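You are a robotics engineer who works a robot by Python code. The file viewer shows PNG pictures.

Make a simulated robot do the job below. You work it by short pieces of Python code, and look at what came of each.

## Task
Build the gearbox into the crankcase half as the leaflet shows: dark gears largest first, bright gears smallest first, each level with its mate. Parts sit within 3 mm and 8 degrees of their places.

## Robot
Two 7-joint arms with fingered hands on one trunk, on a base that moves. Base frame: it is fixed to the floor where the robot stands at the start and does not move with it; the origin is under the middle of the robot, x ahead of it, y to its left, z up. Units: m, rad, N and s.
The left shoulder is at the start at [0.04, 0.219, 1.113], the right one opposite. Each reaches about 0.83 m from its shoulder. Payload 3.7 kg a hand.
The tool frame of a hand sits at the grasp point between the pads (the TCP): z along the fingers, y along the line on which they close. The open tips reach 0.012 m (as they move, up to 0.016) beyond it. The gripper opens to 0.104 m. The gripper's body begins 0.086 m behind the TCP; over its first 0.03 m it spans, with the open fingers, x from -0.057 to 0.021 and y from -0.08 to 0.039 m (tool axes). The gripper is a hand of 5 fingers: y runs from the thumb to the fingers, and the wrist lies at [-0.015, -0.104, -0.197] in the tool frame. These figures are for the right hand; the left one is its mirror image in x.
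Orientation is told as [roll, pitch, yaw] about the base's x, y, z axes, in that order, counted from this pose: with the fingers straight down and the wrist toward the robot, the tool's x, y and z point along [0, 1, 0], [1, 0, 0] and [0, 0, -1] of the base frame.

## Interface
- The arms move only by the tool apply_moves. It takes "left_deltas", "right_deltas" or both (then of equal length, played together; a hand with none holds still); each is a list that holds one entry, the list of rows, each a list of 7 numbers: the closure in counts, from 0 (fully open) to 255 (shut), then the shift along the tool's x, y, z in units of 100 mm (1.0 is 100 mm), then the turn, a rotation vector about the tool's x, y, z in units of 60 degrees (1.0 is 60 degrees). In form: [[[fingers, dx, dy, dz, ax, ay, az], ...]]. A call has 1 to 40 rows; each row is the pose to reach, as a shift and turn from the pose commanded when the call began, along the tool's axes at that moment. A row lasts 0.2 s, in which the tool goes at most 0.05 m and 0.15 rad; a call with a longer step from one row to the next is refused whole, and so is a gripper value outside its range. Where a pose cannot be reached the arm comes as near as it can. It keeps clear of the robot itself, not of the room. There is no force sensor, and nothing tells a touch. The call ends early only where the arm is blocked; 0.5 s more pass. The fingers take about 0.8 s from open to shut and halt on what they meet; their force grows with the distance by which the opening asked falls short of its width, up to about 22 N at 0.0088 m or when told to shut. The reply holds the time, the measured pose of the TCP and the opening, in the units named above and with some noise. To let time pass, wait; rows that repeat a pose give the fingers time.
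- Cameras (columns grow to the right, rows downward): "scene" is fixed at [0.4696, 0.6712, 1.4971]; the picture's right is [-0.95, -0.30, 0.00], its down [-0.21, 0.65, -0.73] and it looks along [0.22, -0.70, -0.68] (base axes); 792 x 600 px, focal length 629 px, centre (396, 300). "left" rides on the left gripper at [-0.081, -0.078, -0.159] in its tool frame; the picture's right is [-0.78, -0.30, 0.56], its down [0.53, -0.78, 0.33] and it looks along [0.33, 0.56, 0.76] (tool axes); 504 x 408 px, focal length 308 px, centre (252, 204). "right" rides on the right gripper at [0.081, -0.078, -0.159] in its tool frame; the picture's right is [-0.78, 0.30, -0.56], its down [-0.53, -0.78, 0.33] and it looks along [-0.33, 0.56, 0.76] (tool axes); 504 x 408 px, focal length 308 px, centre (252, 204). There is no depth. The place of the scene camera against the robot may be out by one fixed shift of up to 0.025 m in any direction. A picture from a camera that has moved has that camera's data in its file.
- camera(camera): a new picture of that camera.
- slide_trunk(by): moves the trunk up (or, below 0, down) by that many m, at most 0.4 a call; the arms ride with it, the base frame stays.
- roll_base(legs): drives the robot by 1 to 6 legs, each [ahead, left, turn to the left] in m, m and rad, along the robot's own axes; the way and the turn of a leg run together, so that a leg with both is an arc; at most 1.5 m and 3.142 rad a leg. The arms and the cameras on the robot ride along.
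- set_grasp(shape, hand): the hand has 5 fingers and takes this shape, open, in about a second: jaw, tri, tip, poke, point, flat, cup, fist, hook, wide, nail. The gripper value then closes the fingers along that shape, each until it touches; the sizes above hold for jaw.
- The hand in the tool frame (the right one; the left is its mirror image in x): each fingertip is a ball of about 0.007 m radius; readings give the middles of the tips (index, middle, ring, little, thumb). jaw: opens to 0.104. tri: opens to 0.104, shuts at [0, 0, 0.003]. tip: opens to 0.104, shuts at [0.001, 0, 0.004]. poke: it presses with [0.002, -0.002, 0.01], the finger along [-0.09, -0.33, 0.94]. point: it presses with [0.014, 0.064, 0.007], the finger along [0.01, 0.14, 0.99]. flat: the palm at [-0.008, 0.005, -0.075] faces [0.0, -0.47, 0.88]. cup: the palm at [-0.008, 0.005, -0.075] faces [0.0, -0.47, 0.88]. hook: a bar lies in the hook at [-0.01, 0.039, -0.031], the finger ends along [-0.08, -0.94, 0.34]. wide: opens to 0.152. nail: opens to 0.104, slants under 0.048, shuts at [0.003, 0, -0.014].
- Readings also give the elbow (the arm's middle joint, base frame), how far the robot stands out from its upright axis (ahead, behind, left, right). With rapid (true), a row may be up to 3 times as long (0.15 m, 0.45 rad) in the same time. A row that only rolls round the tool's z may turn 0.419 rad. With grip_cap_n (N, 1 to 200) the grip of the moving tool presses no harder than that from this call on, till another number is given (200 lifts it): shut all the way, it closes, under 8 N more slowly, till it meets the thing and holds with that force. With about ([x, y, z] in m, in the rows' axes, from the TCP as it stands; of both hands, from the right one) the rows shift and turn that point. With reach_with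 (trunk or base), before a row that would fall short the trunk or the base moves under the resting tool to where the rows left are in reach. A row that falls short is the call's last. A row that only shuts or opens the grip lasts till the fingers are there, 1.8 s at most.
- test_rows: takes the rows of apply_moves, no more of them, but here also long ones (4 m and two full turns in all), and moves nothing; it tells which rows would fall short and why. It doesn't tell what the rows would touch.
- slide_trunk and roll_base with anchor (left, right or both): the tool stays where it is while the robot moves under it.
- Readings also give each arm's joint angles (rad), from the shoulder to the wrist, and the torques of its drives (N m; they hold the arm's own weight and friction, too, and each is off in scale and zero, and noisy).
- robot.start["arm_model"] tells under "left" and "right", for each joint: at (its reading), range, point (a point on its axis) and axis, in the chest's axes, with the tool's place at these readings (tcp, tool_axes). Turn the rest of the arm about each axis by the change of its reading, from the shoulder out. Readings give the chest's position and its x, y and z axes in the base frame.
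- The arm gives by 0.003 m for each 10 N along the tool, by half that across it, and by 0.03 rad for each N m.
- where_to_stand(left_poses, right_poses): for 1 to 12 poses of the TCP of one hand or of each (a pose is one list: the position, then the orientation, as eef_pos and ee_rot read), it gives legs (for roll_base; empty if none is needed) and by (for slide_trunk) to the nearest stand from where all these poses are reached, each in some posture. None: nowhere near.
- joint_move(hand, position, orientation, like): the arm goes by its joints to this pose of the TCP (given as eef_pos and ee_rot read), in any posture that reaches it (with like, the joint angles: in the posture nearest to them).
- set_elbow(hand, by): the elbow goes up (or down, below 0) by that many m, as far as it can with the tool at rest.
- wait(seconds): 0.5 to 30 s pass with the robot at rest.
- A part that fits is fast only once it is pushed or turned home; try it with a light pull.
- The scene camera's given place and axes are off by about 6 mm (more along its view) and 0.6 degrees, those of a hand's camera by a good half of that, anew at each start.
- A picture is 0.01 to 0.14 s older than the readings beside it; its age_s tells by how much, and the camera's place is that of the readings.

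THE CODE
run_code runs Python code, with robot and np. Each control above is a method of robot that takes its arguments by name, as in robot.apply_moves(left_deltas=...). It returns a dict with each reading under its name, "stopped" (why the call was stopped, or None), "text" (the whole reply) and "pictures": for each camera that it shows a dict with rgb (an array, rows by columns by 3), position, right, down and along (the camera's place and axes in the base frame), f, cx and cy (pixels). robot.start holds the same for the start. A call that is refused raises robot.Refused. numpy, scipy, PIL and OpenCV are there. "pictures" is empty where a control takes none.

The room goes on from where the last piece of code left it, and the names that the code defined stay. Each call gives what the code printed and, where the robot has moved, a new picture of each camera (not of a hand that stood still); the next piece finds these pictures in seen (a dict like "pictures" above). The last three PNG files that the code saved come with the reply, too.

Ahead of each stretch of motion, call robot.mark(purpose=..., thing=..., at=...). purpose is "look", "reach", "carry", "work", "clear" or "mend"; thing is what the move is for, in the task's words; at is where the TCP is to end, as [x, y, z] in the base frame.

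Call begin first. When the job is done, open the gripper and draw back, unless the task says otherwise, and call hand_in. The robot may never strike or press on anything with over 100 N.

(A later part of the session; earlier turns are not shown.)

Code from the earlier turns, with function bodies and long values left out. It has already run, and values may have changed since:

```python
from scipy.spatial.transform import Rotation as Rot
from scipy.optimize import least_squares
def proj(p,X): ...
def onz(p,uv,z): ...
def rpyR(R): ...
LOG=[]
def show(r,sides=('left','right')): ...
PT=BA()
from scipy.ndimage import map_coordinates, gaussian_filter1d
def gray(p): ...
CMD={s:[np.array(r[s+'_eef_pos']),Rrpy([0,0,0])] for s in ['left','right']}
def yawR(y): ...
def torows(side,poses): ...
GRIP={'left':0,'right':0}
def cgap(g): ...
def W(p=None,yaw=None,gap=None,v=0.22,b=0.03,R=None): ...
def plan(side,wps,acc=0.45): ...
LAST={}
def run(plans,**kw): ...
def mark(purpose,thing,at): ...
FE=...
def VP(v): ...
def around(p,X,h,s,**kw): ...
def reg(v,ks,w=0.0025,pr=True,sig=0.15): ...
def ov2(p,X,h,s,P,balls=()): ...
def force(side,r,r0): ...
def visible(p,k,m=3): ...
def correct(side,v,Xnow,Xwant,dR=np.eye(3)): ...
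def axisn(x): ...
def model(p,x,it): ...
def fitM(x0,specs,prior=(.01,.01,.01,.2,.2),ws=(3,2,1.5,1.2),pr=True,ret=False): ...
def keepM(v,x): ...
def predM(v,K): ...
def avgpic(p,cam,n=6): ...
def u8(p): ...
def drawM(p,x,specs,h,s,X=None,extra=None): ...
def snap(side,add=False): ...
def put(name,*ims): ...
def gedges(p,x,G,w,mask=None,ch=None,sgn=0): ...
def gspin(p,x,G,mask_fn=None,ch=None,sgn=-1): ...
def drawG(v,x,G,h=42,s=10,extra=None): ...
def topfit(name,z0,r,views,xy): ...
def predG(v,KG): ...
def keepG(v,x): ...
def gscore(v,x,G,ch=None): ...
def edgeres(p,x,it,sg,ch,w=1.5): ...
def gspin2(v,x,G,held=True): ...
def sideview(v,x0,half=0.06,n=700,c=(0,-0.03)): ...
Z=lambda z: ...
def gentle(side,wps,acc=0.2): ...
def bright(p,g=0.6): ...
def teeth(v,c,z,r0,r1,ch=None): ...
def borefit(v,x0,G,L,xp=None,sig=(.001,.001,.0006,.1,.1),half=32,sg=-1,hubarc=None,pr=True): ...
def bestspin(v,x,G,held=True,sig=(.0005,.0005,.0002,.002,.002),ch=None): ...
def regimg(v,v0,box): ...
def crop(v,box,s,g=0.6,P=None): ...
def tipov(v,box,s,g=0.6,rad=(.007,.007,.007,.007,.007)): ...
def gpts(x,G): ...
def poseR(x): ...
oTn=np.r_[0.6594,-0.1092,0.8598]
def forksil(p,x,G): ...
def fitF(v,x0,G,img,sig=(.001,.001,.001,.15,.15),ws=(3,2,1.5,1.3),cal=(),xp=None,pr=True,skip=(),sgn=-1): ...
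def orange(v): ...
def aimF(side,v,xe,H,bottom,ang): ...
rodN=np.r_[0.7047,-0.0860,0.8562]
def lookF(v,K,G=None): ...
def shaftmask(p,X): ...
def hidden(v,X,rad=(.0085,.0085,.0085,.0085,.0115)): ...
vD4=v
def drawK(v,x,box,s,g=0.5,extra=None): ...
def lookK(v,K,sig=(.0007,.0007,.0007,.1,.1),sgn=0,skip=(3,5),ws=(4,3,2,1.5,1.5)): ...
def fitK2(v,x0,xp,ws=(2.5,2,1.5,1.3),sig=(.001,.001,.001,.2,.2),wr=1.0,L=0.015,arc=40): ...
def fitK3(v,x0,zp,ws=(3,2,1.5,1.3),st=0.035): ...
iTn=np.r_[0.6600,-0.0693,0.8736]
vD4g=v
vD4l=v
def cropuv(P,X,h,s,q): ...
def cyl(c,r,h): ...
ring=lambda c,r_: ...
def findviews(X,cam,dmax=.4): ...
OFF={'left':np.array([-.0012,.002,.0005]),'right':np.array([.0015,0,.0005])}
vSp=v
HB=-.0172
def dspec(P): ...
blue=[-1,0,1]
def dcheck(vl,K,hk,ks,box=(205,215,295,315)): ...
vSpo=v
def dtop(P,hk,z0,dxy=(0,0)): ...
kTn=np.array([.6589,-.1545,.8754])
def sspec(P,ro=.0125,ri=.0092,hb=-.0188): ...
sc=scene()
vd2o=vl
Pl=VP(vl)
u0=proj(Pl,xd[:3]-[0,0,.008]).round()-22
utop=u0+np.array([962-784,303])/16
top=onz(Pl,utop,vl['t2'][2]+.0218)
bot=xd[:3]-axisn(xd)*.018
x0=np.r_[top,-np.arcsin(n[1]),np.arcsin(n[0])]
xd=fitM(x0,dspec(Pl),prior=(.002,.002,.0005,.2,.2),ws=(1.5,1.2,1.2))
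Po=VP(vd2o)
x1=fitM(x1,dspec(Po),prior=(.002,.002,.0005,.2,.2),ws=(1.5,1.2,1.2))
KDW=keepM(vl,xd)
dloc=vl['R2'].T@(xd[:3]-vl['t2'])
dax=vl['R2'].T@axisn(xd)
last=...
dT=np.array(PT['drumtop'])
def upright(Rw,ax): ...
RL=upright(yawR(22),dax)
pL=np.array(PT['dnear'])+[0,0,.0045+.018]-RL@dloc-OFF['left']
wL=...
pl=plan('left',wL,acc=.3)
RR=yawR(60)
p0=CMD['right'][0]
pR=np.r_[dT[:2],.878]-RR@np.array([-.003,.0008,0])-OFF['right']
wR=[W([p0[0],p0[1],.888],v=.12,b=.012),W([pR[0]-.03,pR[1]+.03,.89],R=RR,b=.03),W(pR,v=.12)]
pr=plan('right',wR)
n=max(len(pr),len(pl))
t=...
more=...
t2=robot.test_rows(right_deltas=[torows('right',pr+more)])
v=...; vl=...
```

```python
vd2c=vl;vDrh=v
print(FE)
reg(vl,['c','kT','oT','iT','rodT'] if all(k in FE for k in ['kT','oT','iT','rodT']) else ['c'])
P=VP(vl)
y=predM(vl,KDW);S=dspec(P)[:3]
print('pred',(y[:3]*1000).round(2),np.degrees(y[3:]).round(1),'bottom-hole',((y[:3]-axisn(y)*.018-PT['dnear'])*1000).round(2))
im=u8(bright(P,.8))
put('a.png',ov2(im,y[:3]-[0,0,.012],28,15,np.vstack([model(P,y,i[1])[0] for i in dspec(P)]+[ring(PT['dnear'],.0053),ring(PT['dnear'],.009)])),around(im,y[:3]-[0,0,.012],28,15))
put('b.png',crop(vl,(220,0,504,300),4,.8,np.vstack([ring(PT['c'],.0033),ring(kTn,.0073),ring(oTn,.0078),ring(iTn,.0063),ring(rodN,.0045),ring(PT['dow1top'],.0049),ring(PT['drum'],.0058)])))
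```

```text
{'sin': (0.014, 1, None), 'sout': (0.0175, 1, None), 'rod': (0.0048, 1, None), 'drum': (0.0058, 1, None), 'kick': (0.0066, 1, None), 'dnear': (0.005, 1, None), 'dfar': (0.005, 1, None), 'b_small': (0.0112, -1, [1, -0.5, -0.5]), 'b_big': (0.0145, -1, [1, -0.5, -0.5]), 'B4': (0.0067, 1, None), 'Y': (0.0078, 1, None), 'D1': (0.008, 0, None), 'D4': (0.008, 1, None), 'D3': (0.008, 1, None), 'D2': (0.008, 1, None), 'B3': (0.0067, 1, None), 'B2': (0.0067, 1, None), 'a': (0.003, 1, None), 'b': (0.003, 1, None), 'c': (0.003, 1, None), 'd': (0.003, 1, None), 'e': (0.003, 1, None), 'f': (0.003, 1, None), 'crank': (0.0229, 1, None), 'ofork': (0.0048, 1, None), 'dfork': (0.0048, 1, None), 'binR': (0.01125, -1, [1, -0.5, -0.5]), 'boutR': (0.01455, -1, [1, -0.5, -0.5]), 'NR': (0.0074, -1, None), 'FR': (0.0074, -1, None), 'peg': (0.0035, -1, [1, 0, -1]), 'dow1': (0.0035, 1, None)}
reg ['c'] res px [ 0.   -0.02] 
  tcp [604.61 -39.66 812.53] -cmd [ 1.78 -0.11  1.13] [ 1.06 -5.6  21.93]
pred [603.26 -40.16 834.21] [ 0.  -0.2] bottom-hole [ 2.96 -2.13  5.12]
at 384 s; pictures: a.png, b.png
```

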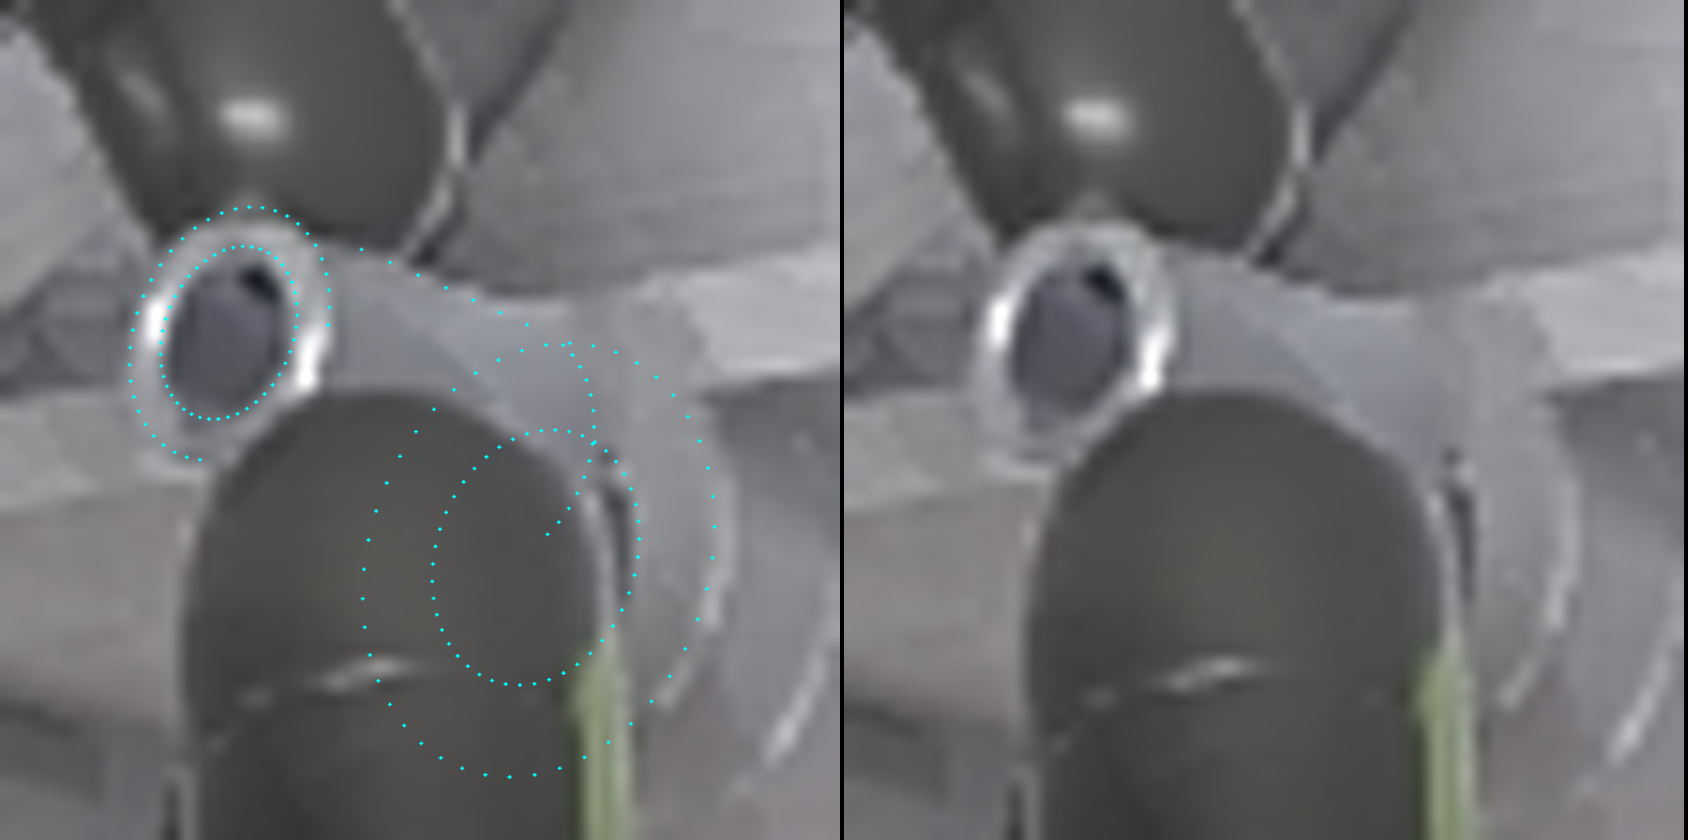

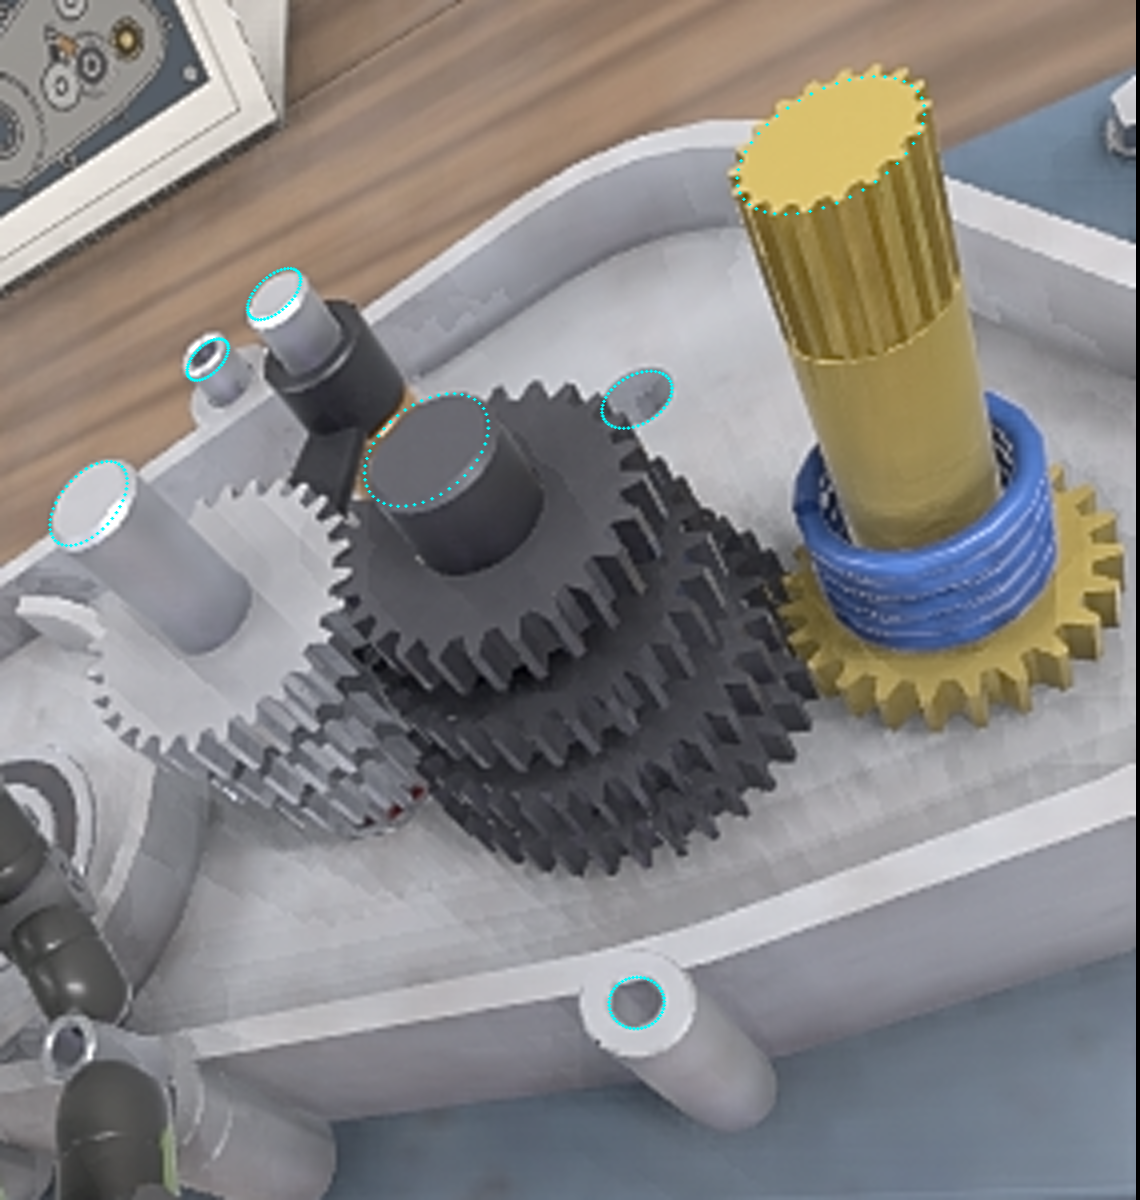

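```python
vl['p']=avgpic(vl['p'],'left',16);P=VP(vl)
S=[(P,('a',.0049,0,20,290),-1,None),(P,('a',.00335,0,-180,172),1,None),(P,('s',.0049,-.010,-.005,1),-1,None),(P,('s',.0049,-.017,-.012,1),-1,blue),(P,('a',.0049,HB,10,85),-1,blue)]
xd=fitM(y,S,prior=(.001,.001,.0003,.1,.1),ws=(1.5,1.2,1.2))
print('bottom-hole',((xd[:3]-axisn(xd)*.018-PT['dnear'])*1000).round(2))
q=dict(P);c_=P['rgb'][...,2]-P['rgb'][...,0];q['rgb']=np.repeat(np.clip(100+c_*10,0,255)[...,None],3,2)
pts=np.vstack([model(P,xd,i[1])[0] for i in S])
put('a.png',ov2(u8(bright(P,.8)),y[:3]-[0,0,.012],24,17,pts),ov2(u8(q),y[:3]-[0,0,.012],24,17,pts))
```

```text
c [602.76 -40.17 834.18] tilt deg [-1.  -3.4] res ['-0.17/29', '0.18/41', '-0.20/4', '-0.32/4', '0.04/10']
bottom-hole [ 3.46 -2.45  5.12]
at 384 s; pictures: a.png
```

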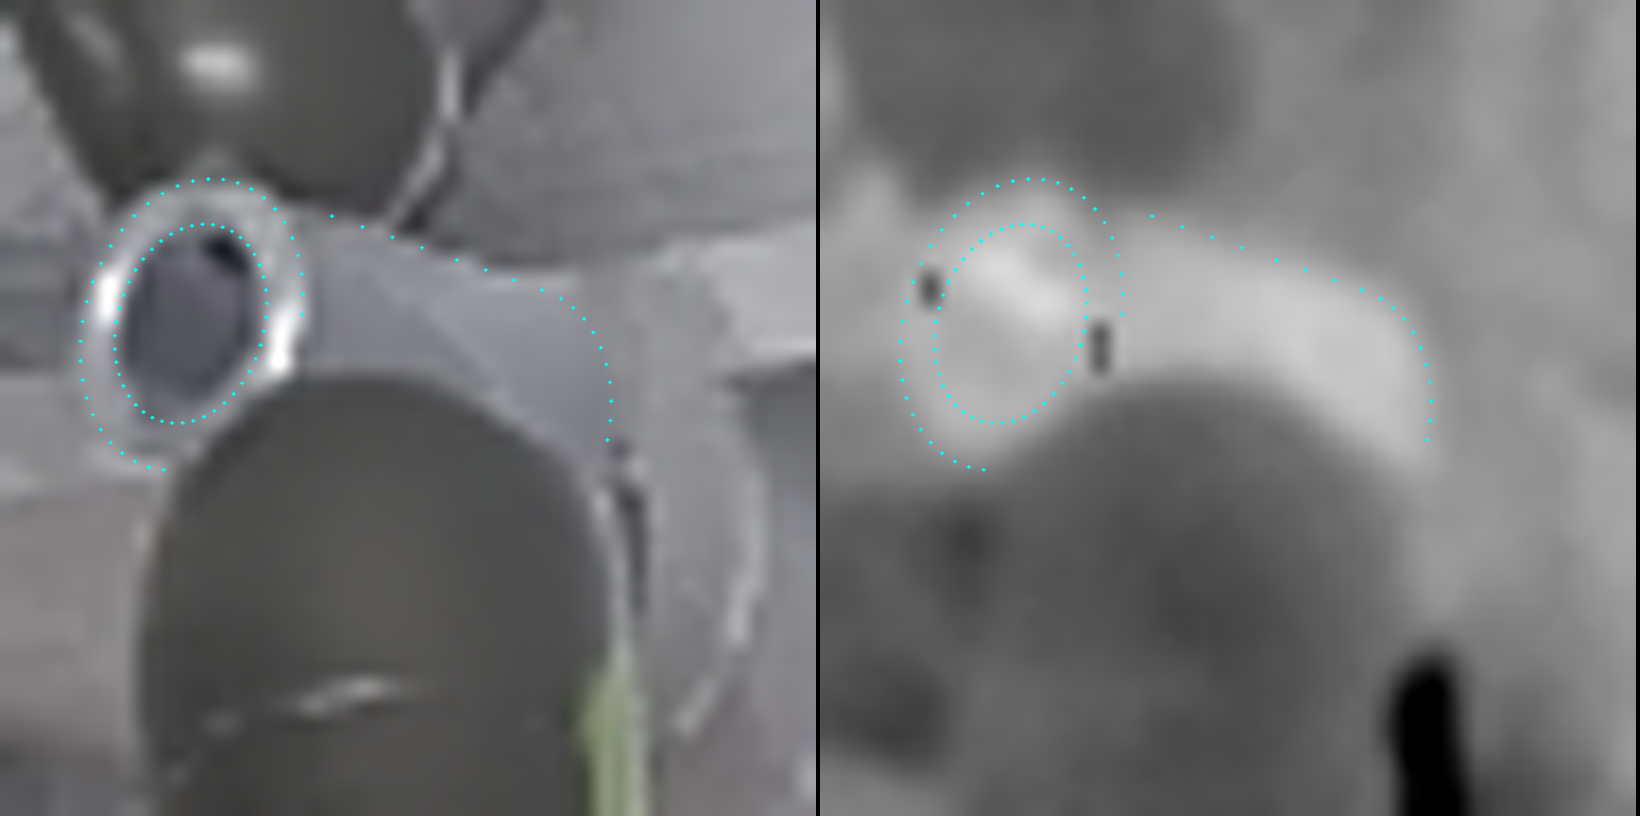

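```python
KDW=keepM(vl,xd);xd2c=xd.copy()
mark('reach','shift drum',np.r_[dT[:2],.836])
r=robot.set_grasp(shape='jaw',hand='right');LAST['r']=r;GRIP['right']=0;LOG.append(r);show(r,('right',))
v=snap('right');v['p']=avgpic(v['p'],'right');P=VP(v)
# drum model from a stored registered view
def drspec(P,rb=.0172,h1=-.0103,h2=-.0615):
    return [(P,('a',.0052,-.0003,100,260),0,None),(P,('a',rb,h1,95,265),0,None),(P,('s',rb,-.058,-.014,1),0,None),(P,('s',rb,-.058,-.014,-1),0,None),(P,('a',rb,h2,-75,75),0,None)]
ims=[]
for q in (vD4,vD4l,vDrh):
    Pq=VP(q);S=drspec(Pq);xq=fitM(np.r_[dT,0,0],S,prior=(.003,.003,.0003,.003,.003));ims.append(drawM(Pq,xq,S,62,5,X=dT-[0,0,.03]))
put('a.png',*ims)
```

```text
t 384.4 stopped None
right [ 0.8322 -0.3634  0.8782] [ 0.17 -0.17 59.82] gap 0.0984 jaw q [ 1.52  0.72 -1.66  0.83  2.2  -1.1  -1.11]
   tips [[6.1, 52.7, 4.3], [-10.1, 56.4, 4.5], [-25.7, 53.4, 0.9], [-43.2, 47.4, -14.0], [1.2, -58.6, 2.3]]
right tcp(cam) [ 831.96 -365.06  877.54] -cmd [ 0.96 -2.68  0.04] rot [ 0.14  0.   59.77]
c [ 835.3  -363.5   856.23] tilt deg [0.2 0.1] res ['-0.59/21', '0.10/20', '0.53/25', '0.51/27', '-0.91/16']
c [ 836.54 -364.68  856.53] tilt deg [0.1 0.1] res ['-0.66/21', '0.48/18', '-0.33/24', '-0.07/21', '-1.04/17']
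c [ 834.64 -363.51  856.14] tilt deg [-0.   0.2] res ['-0.73/21', '0.22/18', '0.36/28', '0.19/29', '-0.57/19']
at 384 s; pictures: scene, right, a.png
```

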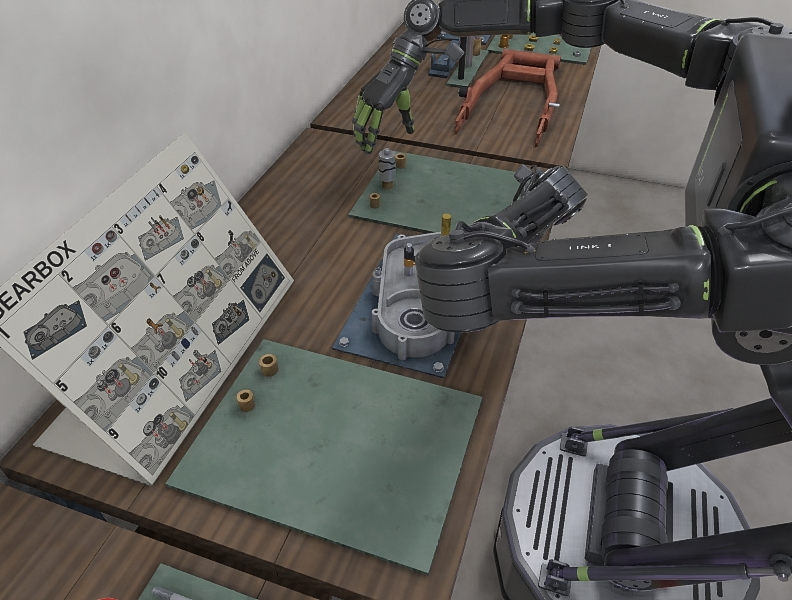

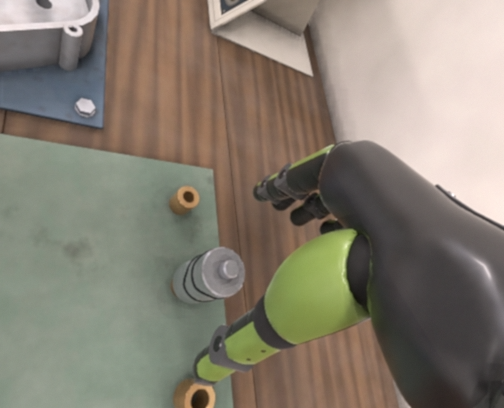

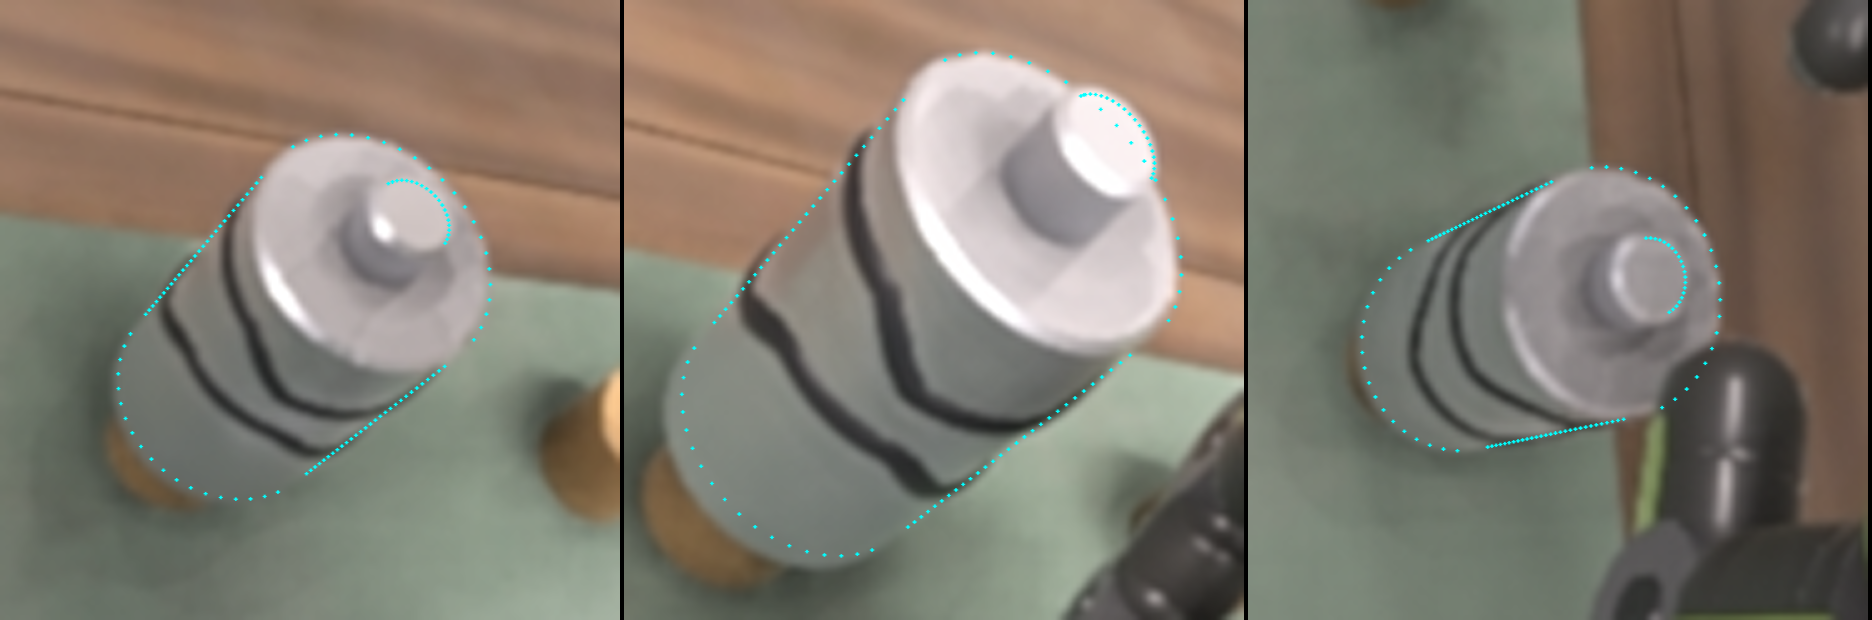

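```python
def edgesM(p,x,it,sg,ch,w):
    im=gray(p) if ch is None else p['rgb'].astype(np.float32)@np.array(ch,np.float32)
    X,X2,X3=model(p,x,it);U=proj(p,X);T=proj(p,X2)-U;N=np.stack([T[:,1],-T[:,0]],-1);N/=np.linalg.norm(N,axis=1)[:,None]
    N*=np.sign(((proj(p,X3)-U)*N).sum(1))[:,None]
    t=np.linspace(-w,w,41);Q=U[:,None]+N[:,None]*t[None,:,None]-0.5
    I=map_coordinates(im,[Q[...,1],Q[...,0]],order=3,mode='nearest');G=gaussian_filter1d(I,2,axis=1,order=1,mode='nearest')
    G=np.abs(G) if sg==0 else G*sg;j=G.argmax(1);g=G.max(1);ok=(j>0)&(j<40)&(g>0.4*np.median(g))
    return ok,N[ok],(U+N*t[j][:,None])[ok]
def dritems(m):
    rb,h1,h2,rp,h0=m
    return [('a',rp,h0,100,260),('a',rb,h1,95,265),('s',rb,-.060,-.044,1),('s',rb,-.060,-.044,-1),('a',rb,h2,-75,75)]
Ps_=[VP(q) for q in (vD4,vD4l,vD4g,v,vSp)];XS=[np.r_[dT,0,0] for _ in Ps_];m=np.array([.017,-.0103,-.0638,.0055,-.0004])
for w in (3,2,1.5,1.5):
    E=[[edgesM(p,x_,it,0,None,w) for it in dritems(m)] for p,x_ in zip(Ps_,XS)]
    def f(y):
        mm=np.r_[y[:4],m[4]];out=[]
        for k,p in enumerate(Ps_):
            x_=np.r_[y[4+3*k:7+3*k],0,0];out.append((x_[:3]-dT)/[.0015,.0015,.0006]*.6)
            for it,(ok,N,e) in zip(dritems(mm),E[k]): out.append(((proj(p,model(p,x_,it)[0][ok])-e)*N).sum(1))
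        return np.concatenate(out)
    s=least_squares(f,np.r_[m[:4],np.concatenate([x_[:3] for x_ in XS])],loss='cauchy',f_scale=.3,x_scale=.001)
    m[:4]=s.x[:4];XS=[np.r_[s.x[4+3*k:7+3*k],0,0] for k in range(len(Ps_))]
print((m*1000).round(2),[(x_[:3]*1000).round(1).tolist() for x_ in XS]);MD=m.copy()
put('a.png',*[ov2(u8(bright(p,.8)),dT-[0,0,.03],60,5,np.vstack([model(p,x_,it)[0] for it in dritems(m)])) for p,x_ in list(zip(Ps_,XS))[1:4]])
xdr=XS[3];print('drum in tool',(v['R2'].T@(xdr[:3]-v['t2'])*1000).round(2))
```

```text
[ 16.91 -11.   -66.6    5.23  -0.4 ] [[836.0, -364.1, 856.1], [836.1, -363.7, 857.7], [834.5, -363.3, 858.7], [835.2, -363.3, 856.1], [835.2, -362.5, 857.7]]
drum in tool [-1.96  3.13 21.43]
at 384 s; pictures: a.png
```

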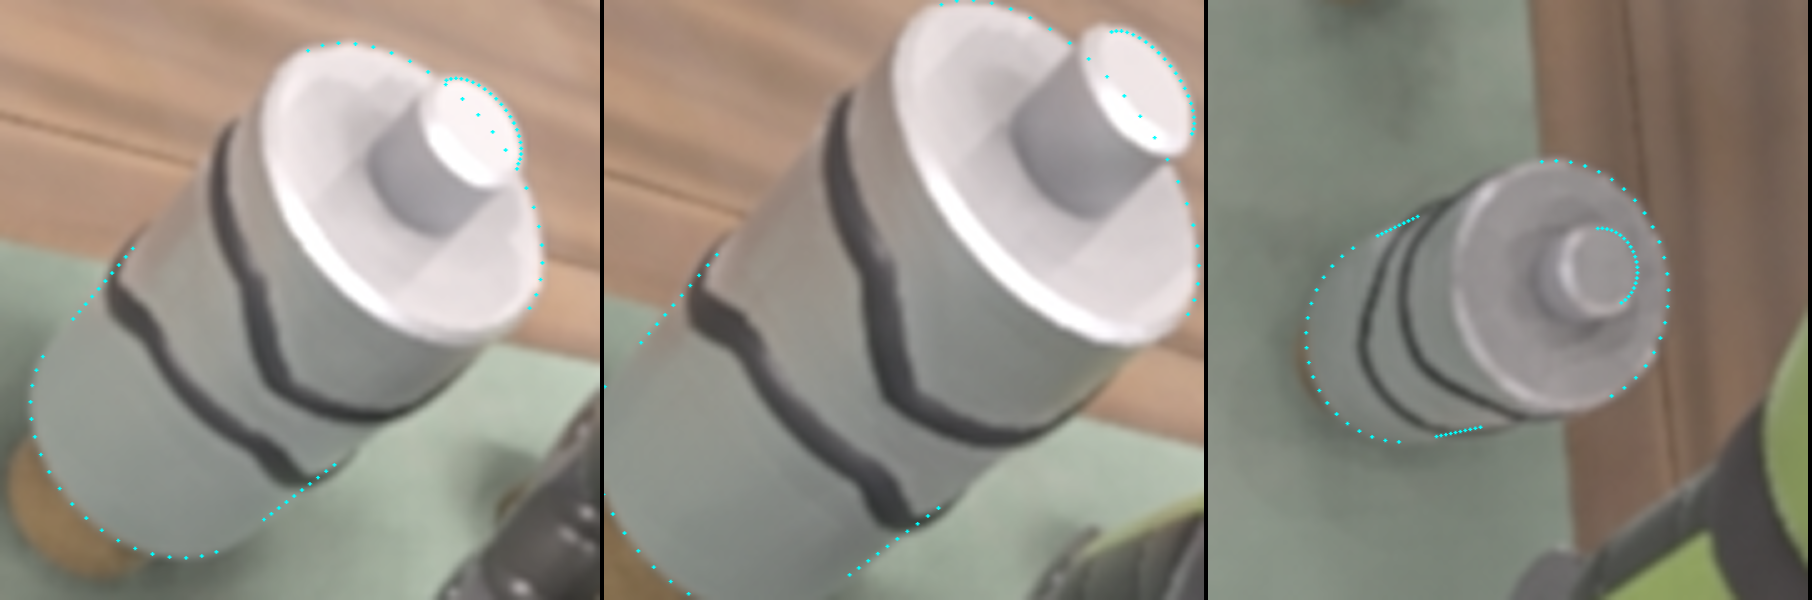

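```python
vDrh=v
pR,_=correct('right',v,v['t2']+v['R2']@np.array([-.0032,.0008,0]),np.r_[xdr[:2],v['t2'][2]]);pR[2]=.832
bot=xd2c[:3]-axisn(xd2c)*.018
dR=Rot.from_rotvec(-.85*np.r_[xd2c[3],xd2c[4],0]).as_matrix()
pL,RL=correct('left',vl,bot,np.array(PT['dnear'])+[0,0,.0018],dR)
print(pR*1000,pL*1000,np.degrees(rpyR(RL)))
mark('carry','dowel',pL)
pr=plan('right',[W([pR[0],pR[1],.862],gap=.06,v=.06,b=.006),W(pR,gap=.048,v=.05)],acc=.2)
pl=gentle('left',[W(pL,R=RL,v=.02)],acc=.06)
r=run({'right':pr,'left':pl})
def d2spec(P): return [(P,('a',.0049,0,20,290),-1,None),(P,('a',.00335,0,-180,172),1,None),(P,('s',.0049,-.010,-.005,1),-1,None),(P,('s',.0049,-.017,-.012,1),-1,blue),(P,('a',.0049,HB,10,85),-1,blue)]
def d2check():
    vl=snap('left');vl['p']=avgpic(vl['p'],'left',14);reg(vl,['c']);P=VP(vl)
    y=predM(vl,KDW);S=d2spec(P);xd=fitM(y,S,prior=(.001,.001,.0003,.05,.05),ws=(1.5,1.2,1.2))
    for nm,z in (('pred',y),('fit',xd)): print(nm,'bottom - hole',((z[:3]-axisn(z)*.018-PT['dnear'])*1000).round(2),np.degrees(z[3:]).round(1))
    return vl,xd,ov2(u8(bright(P,.8)),y[:3]-[0,0,.012],24,17,np.vstack([model(P,xd,i[1])[0] for i in S]+[ring(PT['dnear'],.0053),ring(PT['dnear'],.0094)]))
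vl,xd,im=d2check()
v=snap('right');v['p']=avgpic(v['p'],'right');P=VP(v)
def drspec(P): return [(P,it,0,None) for it in dritems(MD)]
S=[drspec(P)[i] for i in (0,2,4)];xq=fitM(xdr,S,prior=(.003,.003,.0003,.003,.003));print('drum in tool',(v['R2'].T@(xq[:3]-v['t2'])*1000).round(2))
put('a.png',im,drawM(P,xq,drspec(P),70,6,X=dT-[0,0,.03]))
```

```text
[ 831.05343512 -359.71840832  832.        ] [599.1861173  -37.04116276 808.0559666 ] [ 2.96115941 -3.01313304 21.81252389]
right t 386.1 rows 6 pos [ 830.8 -360.5  832. ] err [-0.3 -0.8  0. ] rot [ 0.2 -0.2 59.8] gap 0.0491 q [ 1.42  0.7  -1.63  0.79  2.2  -1.05 -1.16]
   tips [[5.8, 30.2, 3.9], [-10.9, 31.7, 3.6], [-27.4, 32.1, -0.9], [-43.5, 33.9, -12.4], [-0.7, -32.9, 2.6]]
left t 386.1 rows 6 pos [599.  -36.6 808.4] err [-0.2  0.4  0.3] rot [ 3.  -2.9 21.8] gap 0.005 q [ 1.36  0.21 -1.82  2.02  0.73 -1.88  2.19]
   tips [[-3.7, 7.6, -14.6], [7.7, -1.8, -56.5], [25.1, -5.0, -64.0], [36.0, -6.3, -69.5], [-2.8, -11.3, -14.4]]
left tcp(cam) [597.89 -36.37 808.35] -cmd [-1.29  0.67  0.3 ] rot [ 2.97 -2.85 21.9 ]
reg ['c'] res px [ 0.01 -0.03] 
  tcp [599.75 -37.01 808.8 ] -cmd [0.57 0.03 0.74] [ 2.9  -2.93 21.86]
c [599.18 -37.6  830.49] tilt deg [-0.6  0.3] res ['0.08/32', '0.07/43', '-0.23/4', '0.06/4', '-0.02/10']
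pred bottom - hole [-1.21  0.13  1.41] [-0.3 -0.2]
fit bottom - hole [-1.27  0.22  1.4 ] [-0.6  0.3]
right tcp(cam) [ 832.07 -361.13  832.65] -cmd [ 1.02 -1.41  0.65] rot [ 0.13  0.09 59.8 ]
c [ 836.8  -363.13  856.4 ] tilt deg [0.  0.2] res ['-0.43/21', '0.52/9', '-0.34/18']
drum in tool [ -5.04   0.61 -23.76]
at 386 s; pictures: scene, right, left, a.png
```

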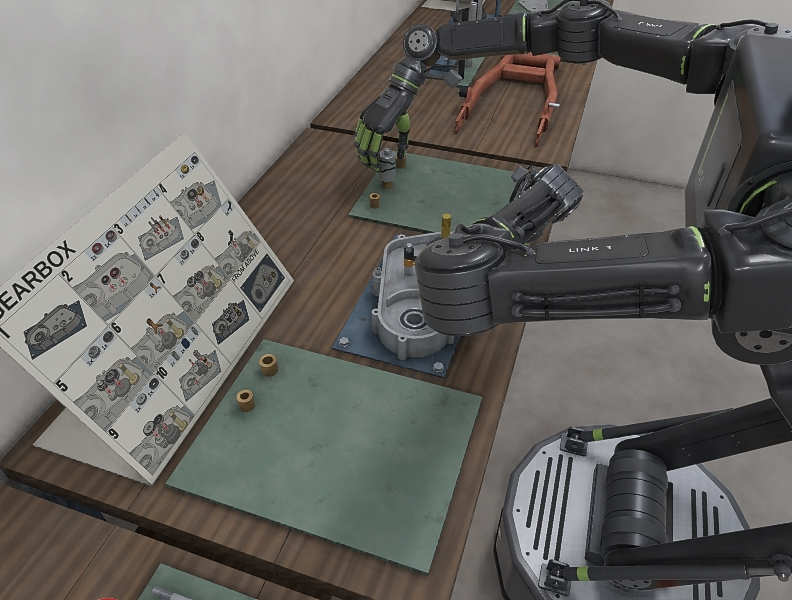

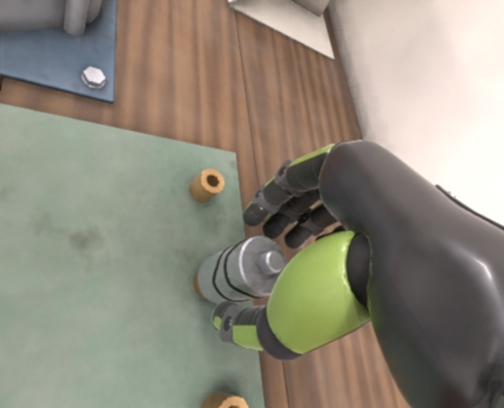

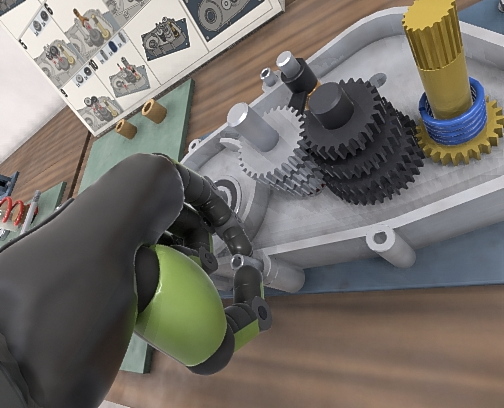

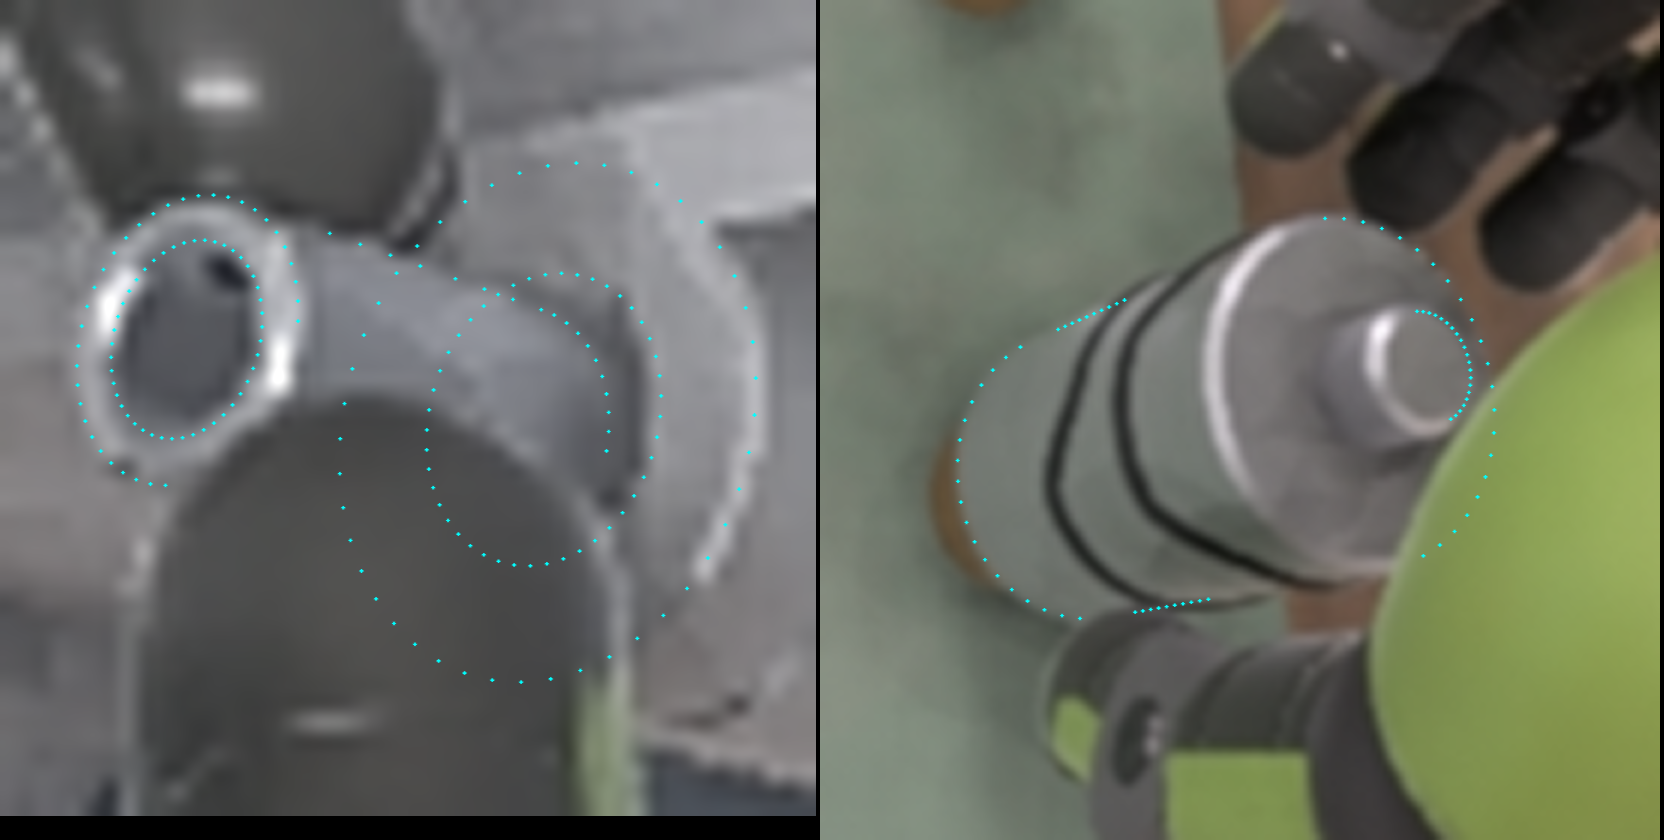

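```python
free=LAST['r'];KDW=keepM(vl,xd)
p0=CMD['left'][0];pA=p0+[.0011,-.0002,-.0006];pB=pA+[0,0,-.003]
mark('carry','dowel',pB)
pl=gentle('left',[W(pA,v=.004,b=.0003),W(pB,v=.006)],acc=.05)
pR=CMD['right'][0]+CMD['right'][1]@np.array([-.0015,-.0003,0])
pr=gentle('right',[W(pR,v=.005)])
r=run({'left':pl,'right':pr})
print('F',force('left',r,free).round(1))
vl,xd,im=d2check()
v=snap('right');v['p']=avgpic(v['p'],'right');P=VP(v)
S=[drspec(P)[i] for i in (0,2,4)];xq=fitM(np.r_[v['t2']+v['R2']@np.array([-.0035,.0008,-.024]),0,0],S,prior=(.003,.003,.0003,.003,.003));print('drum in tool',(v['R2'].T@(xq[:3]-v['t2'])*1000).round(2))
put('a.png',im,drawM(P,xq,S,70,6,X=dT-[0,0,.03]))
```

```text
left t 387.5 rows 5 pos [599.8 -36.4 805.7] err [-0.5  0.8  1.2] rot [ 3.  -2.9 21.8] gap 0.0052 q [ 1.37  0.21 -1.83  2.01  0.73 -1.86  2.2 ]
   tips [[-3.7, 7.6, -14.6], [7.7, -1.8, -56.5], [25.1, -5.0, -64.0], [36.0, -6.3, -69.5], [-2.8, -11.3, -14.4]]
right t 387.5 rows 5 pos [ 831.9 -361.   833.1] err [-0.3 -0.3  1.1] rot [ 0.1 -0.2 59.9] gap 0.0476 q [ 1.42  0.69 -1.63  0.78  2.2  -1.05 -1.17]
   tips [[5.8, 30.2, 3.9], [-11.5, 31.9, 3.7], [-27.4, 32.1, -0.9], [-43.5, 33.9, -12.4], [0.0, -31.6, 3.6]]
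F [0.3 0.4 1. ]
left tcp(cam) [599.57 -36.71 805.99] -cmd [-0.71  0.53  1.53] rot [ 2.9  -2.88 21.78]
reg ['c'] res px [ 0.01 -0.03] 
  tcp [601.03 -37.3  806.29] -cmd [ 0.75 -0.06  1.83] [ 2.84 -2.95 21.75]
c [600.51 -37.68 827.99] tilt deg [-0.7  0.7] res ['0.04/34', '-0.06/45', '-0.12/4', '-0.04/4', '-0.08/10']
pred bottom - hole [-0.   -0.06 -1.12] [-0.7  0.2]
fit bottom - hole [-0.1   0.11 -1.1 ] [-0.7  0.7]
right tcp(cam) [ 834.33 -362.07  832.53] -cmd [ 2.12 -1.34  0.53] rot [ 2.000e-01 -5.000e-02  5.971e+01]
c [ 837.27 -363.47  856.62] tilt deg [0.1 0.1] res ['-0.06/21', '0.48/8', '-0.06/19']
drum in tool [ -3.17   0.3  -24.1 ]
at 388 s; pictures: scene, a.png
```

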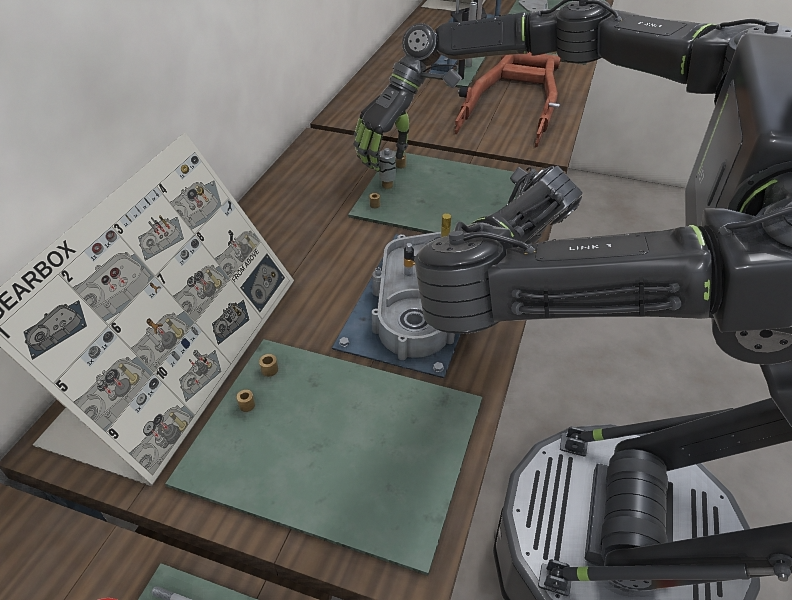

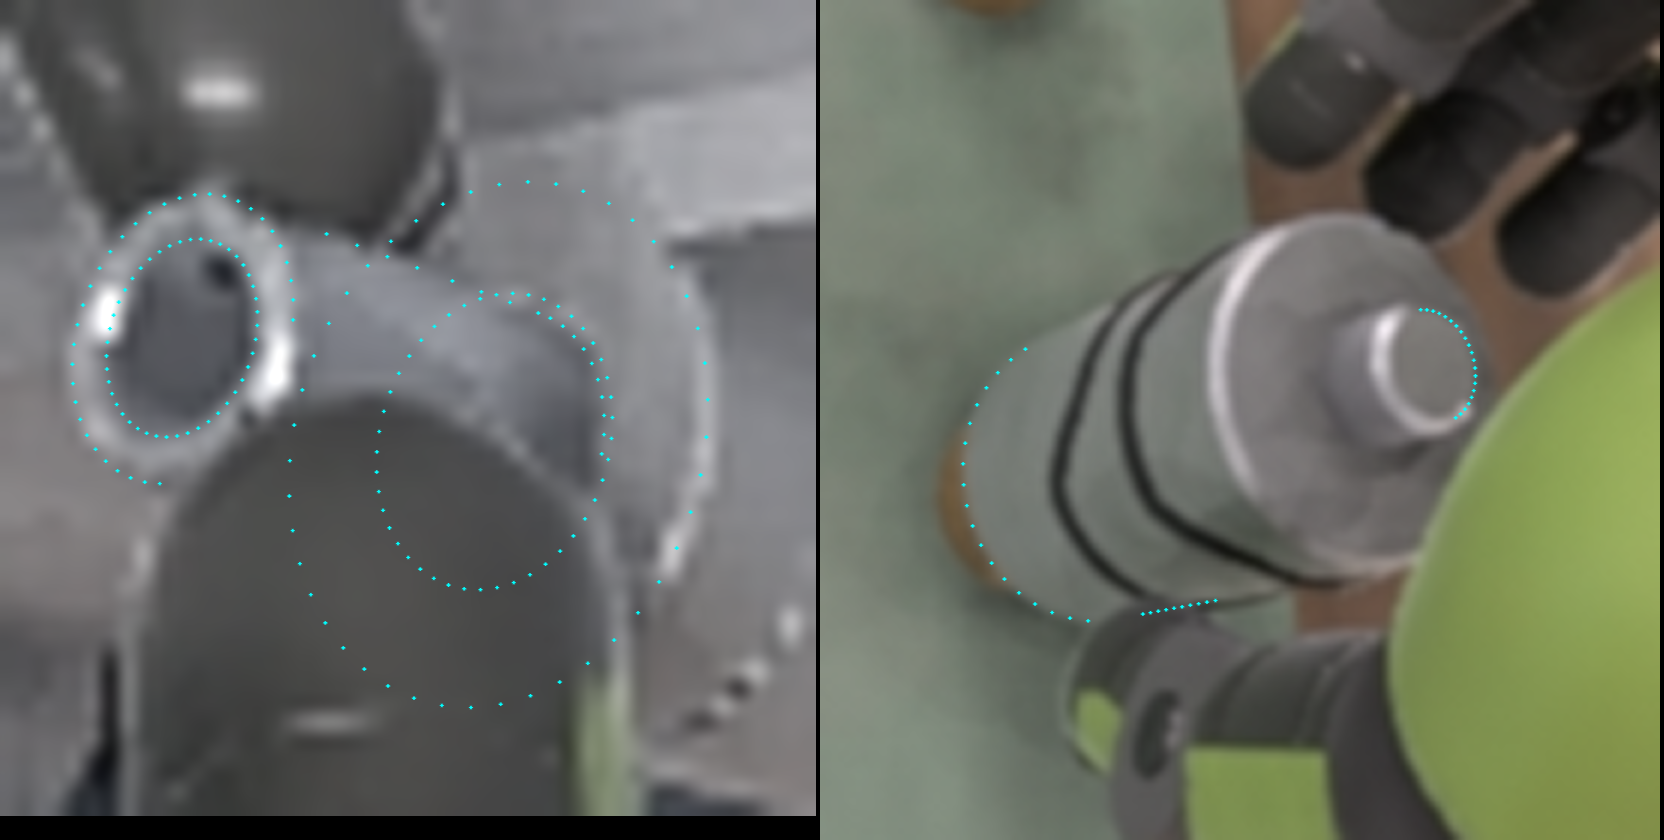

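```python
vDro=v;xDro=xq.copy()
pB=CMD['left'][0]+[0,0,-.006]
mark('carry','dowel',pB)
r=run({'left':gentle('left',[W(pB,v=.012)],acc=.06)})
F=force('left',r,free);print('F',F.round(1))
vl=snap('left');vl['p']=avgpic(vl['p'],'left');reg(vl,['c']);P=VP(vl)
y=predM(vl,KDW);xd=fitM(y,dspec(P)[:2],prior=(.002,.002,.0003,.01,.01),ws=(2,1.2,1.2));print('pred top',(y[:3]*1000).round(2))
if np.linalg.norm(xd[:2]-PT['dnear'][:2])<.0017 and xd[2]<.8235:
    mark('reach','shift drum',CMD['right'][0])
    freeR=LAST['r']
    r=run({'left':[(CMD['left'][0],CMD['left'][1],cgap(.017))]*2,'right':[(CMD['right'][0],CMD['right'][1],255)]*2},grip_cap_n=14)
    vl=snap('left');vl['p']=avgpic(vl['p'],'left');reg(vl,['c']);P=VP(vl)
    xd=dtop(P,'dnear',.8203)
    v=snap('right');v['p']=avgpic(v['p'],'right');Pr=VP(v)
    S=[drspec(Pr)[i] for i in (0,2,4)];xq=fitM(xDro,S,prior=(.003,.003,.0003,.03,.03));print('drum in tool',(v['R2'].T@(xq[:3]-v['t2'])*1000).round(2))
    put('a.png',drawM(P,xd,dspec(P)[:2],24,17,X=np.array(PT['dnear'])+[0,0,.006],extra=ring(PT['dnear'],.0053)),drawM(Pr,xq,S,70,6,X=dT-[0,0,.03]))
```

```text
left t 388.4 rows 3 pos [598.7 -36.4 801.7] err [-1.6  0.8  3.2] rot [ 2.9 -3.  22. ] gap 0.0059 q [ 1.36  0.2  -1.84  2.01  0.72 -1.86  2.2 ]
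   tips [[-3.7, 7.6, -14.6], [7.7, -1.8, -56.5], [25.1, -5.0, -64.0], [36.0, -6.3, -69.5], [-2.8, -11.3, -14.4]]
F [2.5 1.  4.4]
left tcp(cam) [600.43 -36.38 801.34] -cmd [0.15 0.87 2.89] rot [ 2.84 -3.04 21.92]
reg ['c'] res px [ 0.02 -0.01] 
  tcp [600.78 -37.26 801.09] -cmd [ 0.49 -0.02  2.64] [ 2.78 -3.03 21.9 ]
c [600.21 -37.44 822.77] tilt deg [-0.8  0.2] res ['0.24/29', '-0.01/45']
pred top [600.14 -37.81 822.78]
left t 389.9 rows 2 pos [597.7 -37.8 799.5] err [-2.6 -0.6  1. ] rot [ 2.9 -3.  21.9] gap 0.0158 q [ 1.35  0.2  -1.84  2.01  0.72 -1.86  2.2 ]
   tips [[-3.4, 13.9, -15.0], [7.7, -1.8, -56.5], [25.1, -5.0, -64.0], [36.0, -6.3, -69.5], [-2.0, -16.1, -14.2]]
right t 389.9 rows 2 pos [ 831.6 -361.1  832.7] err [-0.6 -0.4  0.7] rot [ 0.2 -0.2 59.8] gap 0.0254 q [ 1.42  0.69 -1.63  0.78  2.2  -1.05 -1.17]
   tips [[5.6, 19.8, 4.1], [-10.7, 21.6, 3.8], [-26.8, 14.2, 0.2], [-42.4, 15.2, -11.9], [1.0, -21.2, 2.1]]
left tcp(cam) [597.03 -37.46 799.61] -cmd [-3.25 -0.22  1.15] rot [ 2.86 -3.   21.82]
reg ['c'] res px [ 0.   -0.03] 
  tcp [599.38 -38.05 800.31] -cmd [-0.91 -0.81  1.86] [ 2.81 -3.09 21.78]
c [600.35 -38.01 821.58] tilt deg [-0.  0.] res ['0.15/34', '0.12/45']
right tcp(cam) [ 834.02 -362.19  832.22] -cmd [ 1.81 -1.46  0.22] rot [ 2.10e-01 -5.00e-02  5.97e+01]
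c [ 838.91 -361.05  856.66] tilt deg [-1.4  1.4] res ['-0.13/21', '0.56/7', '-0.08/18']
drum in tool [ -3.57   3.47 -24.45]
at 390 s; pictures: scene, right, left, a.png
```

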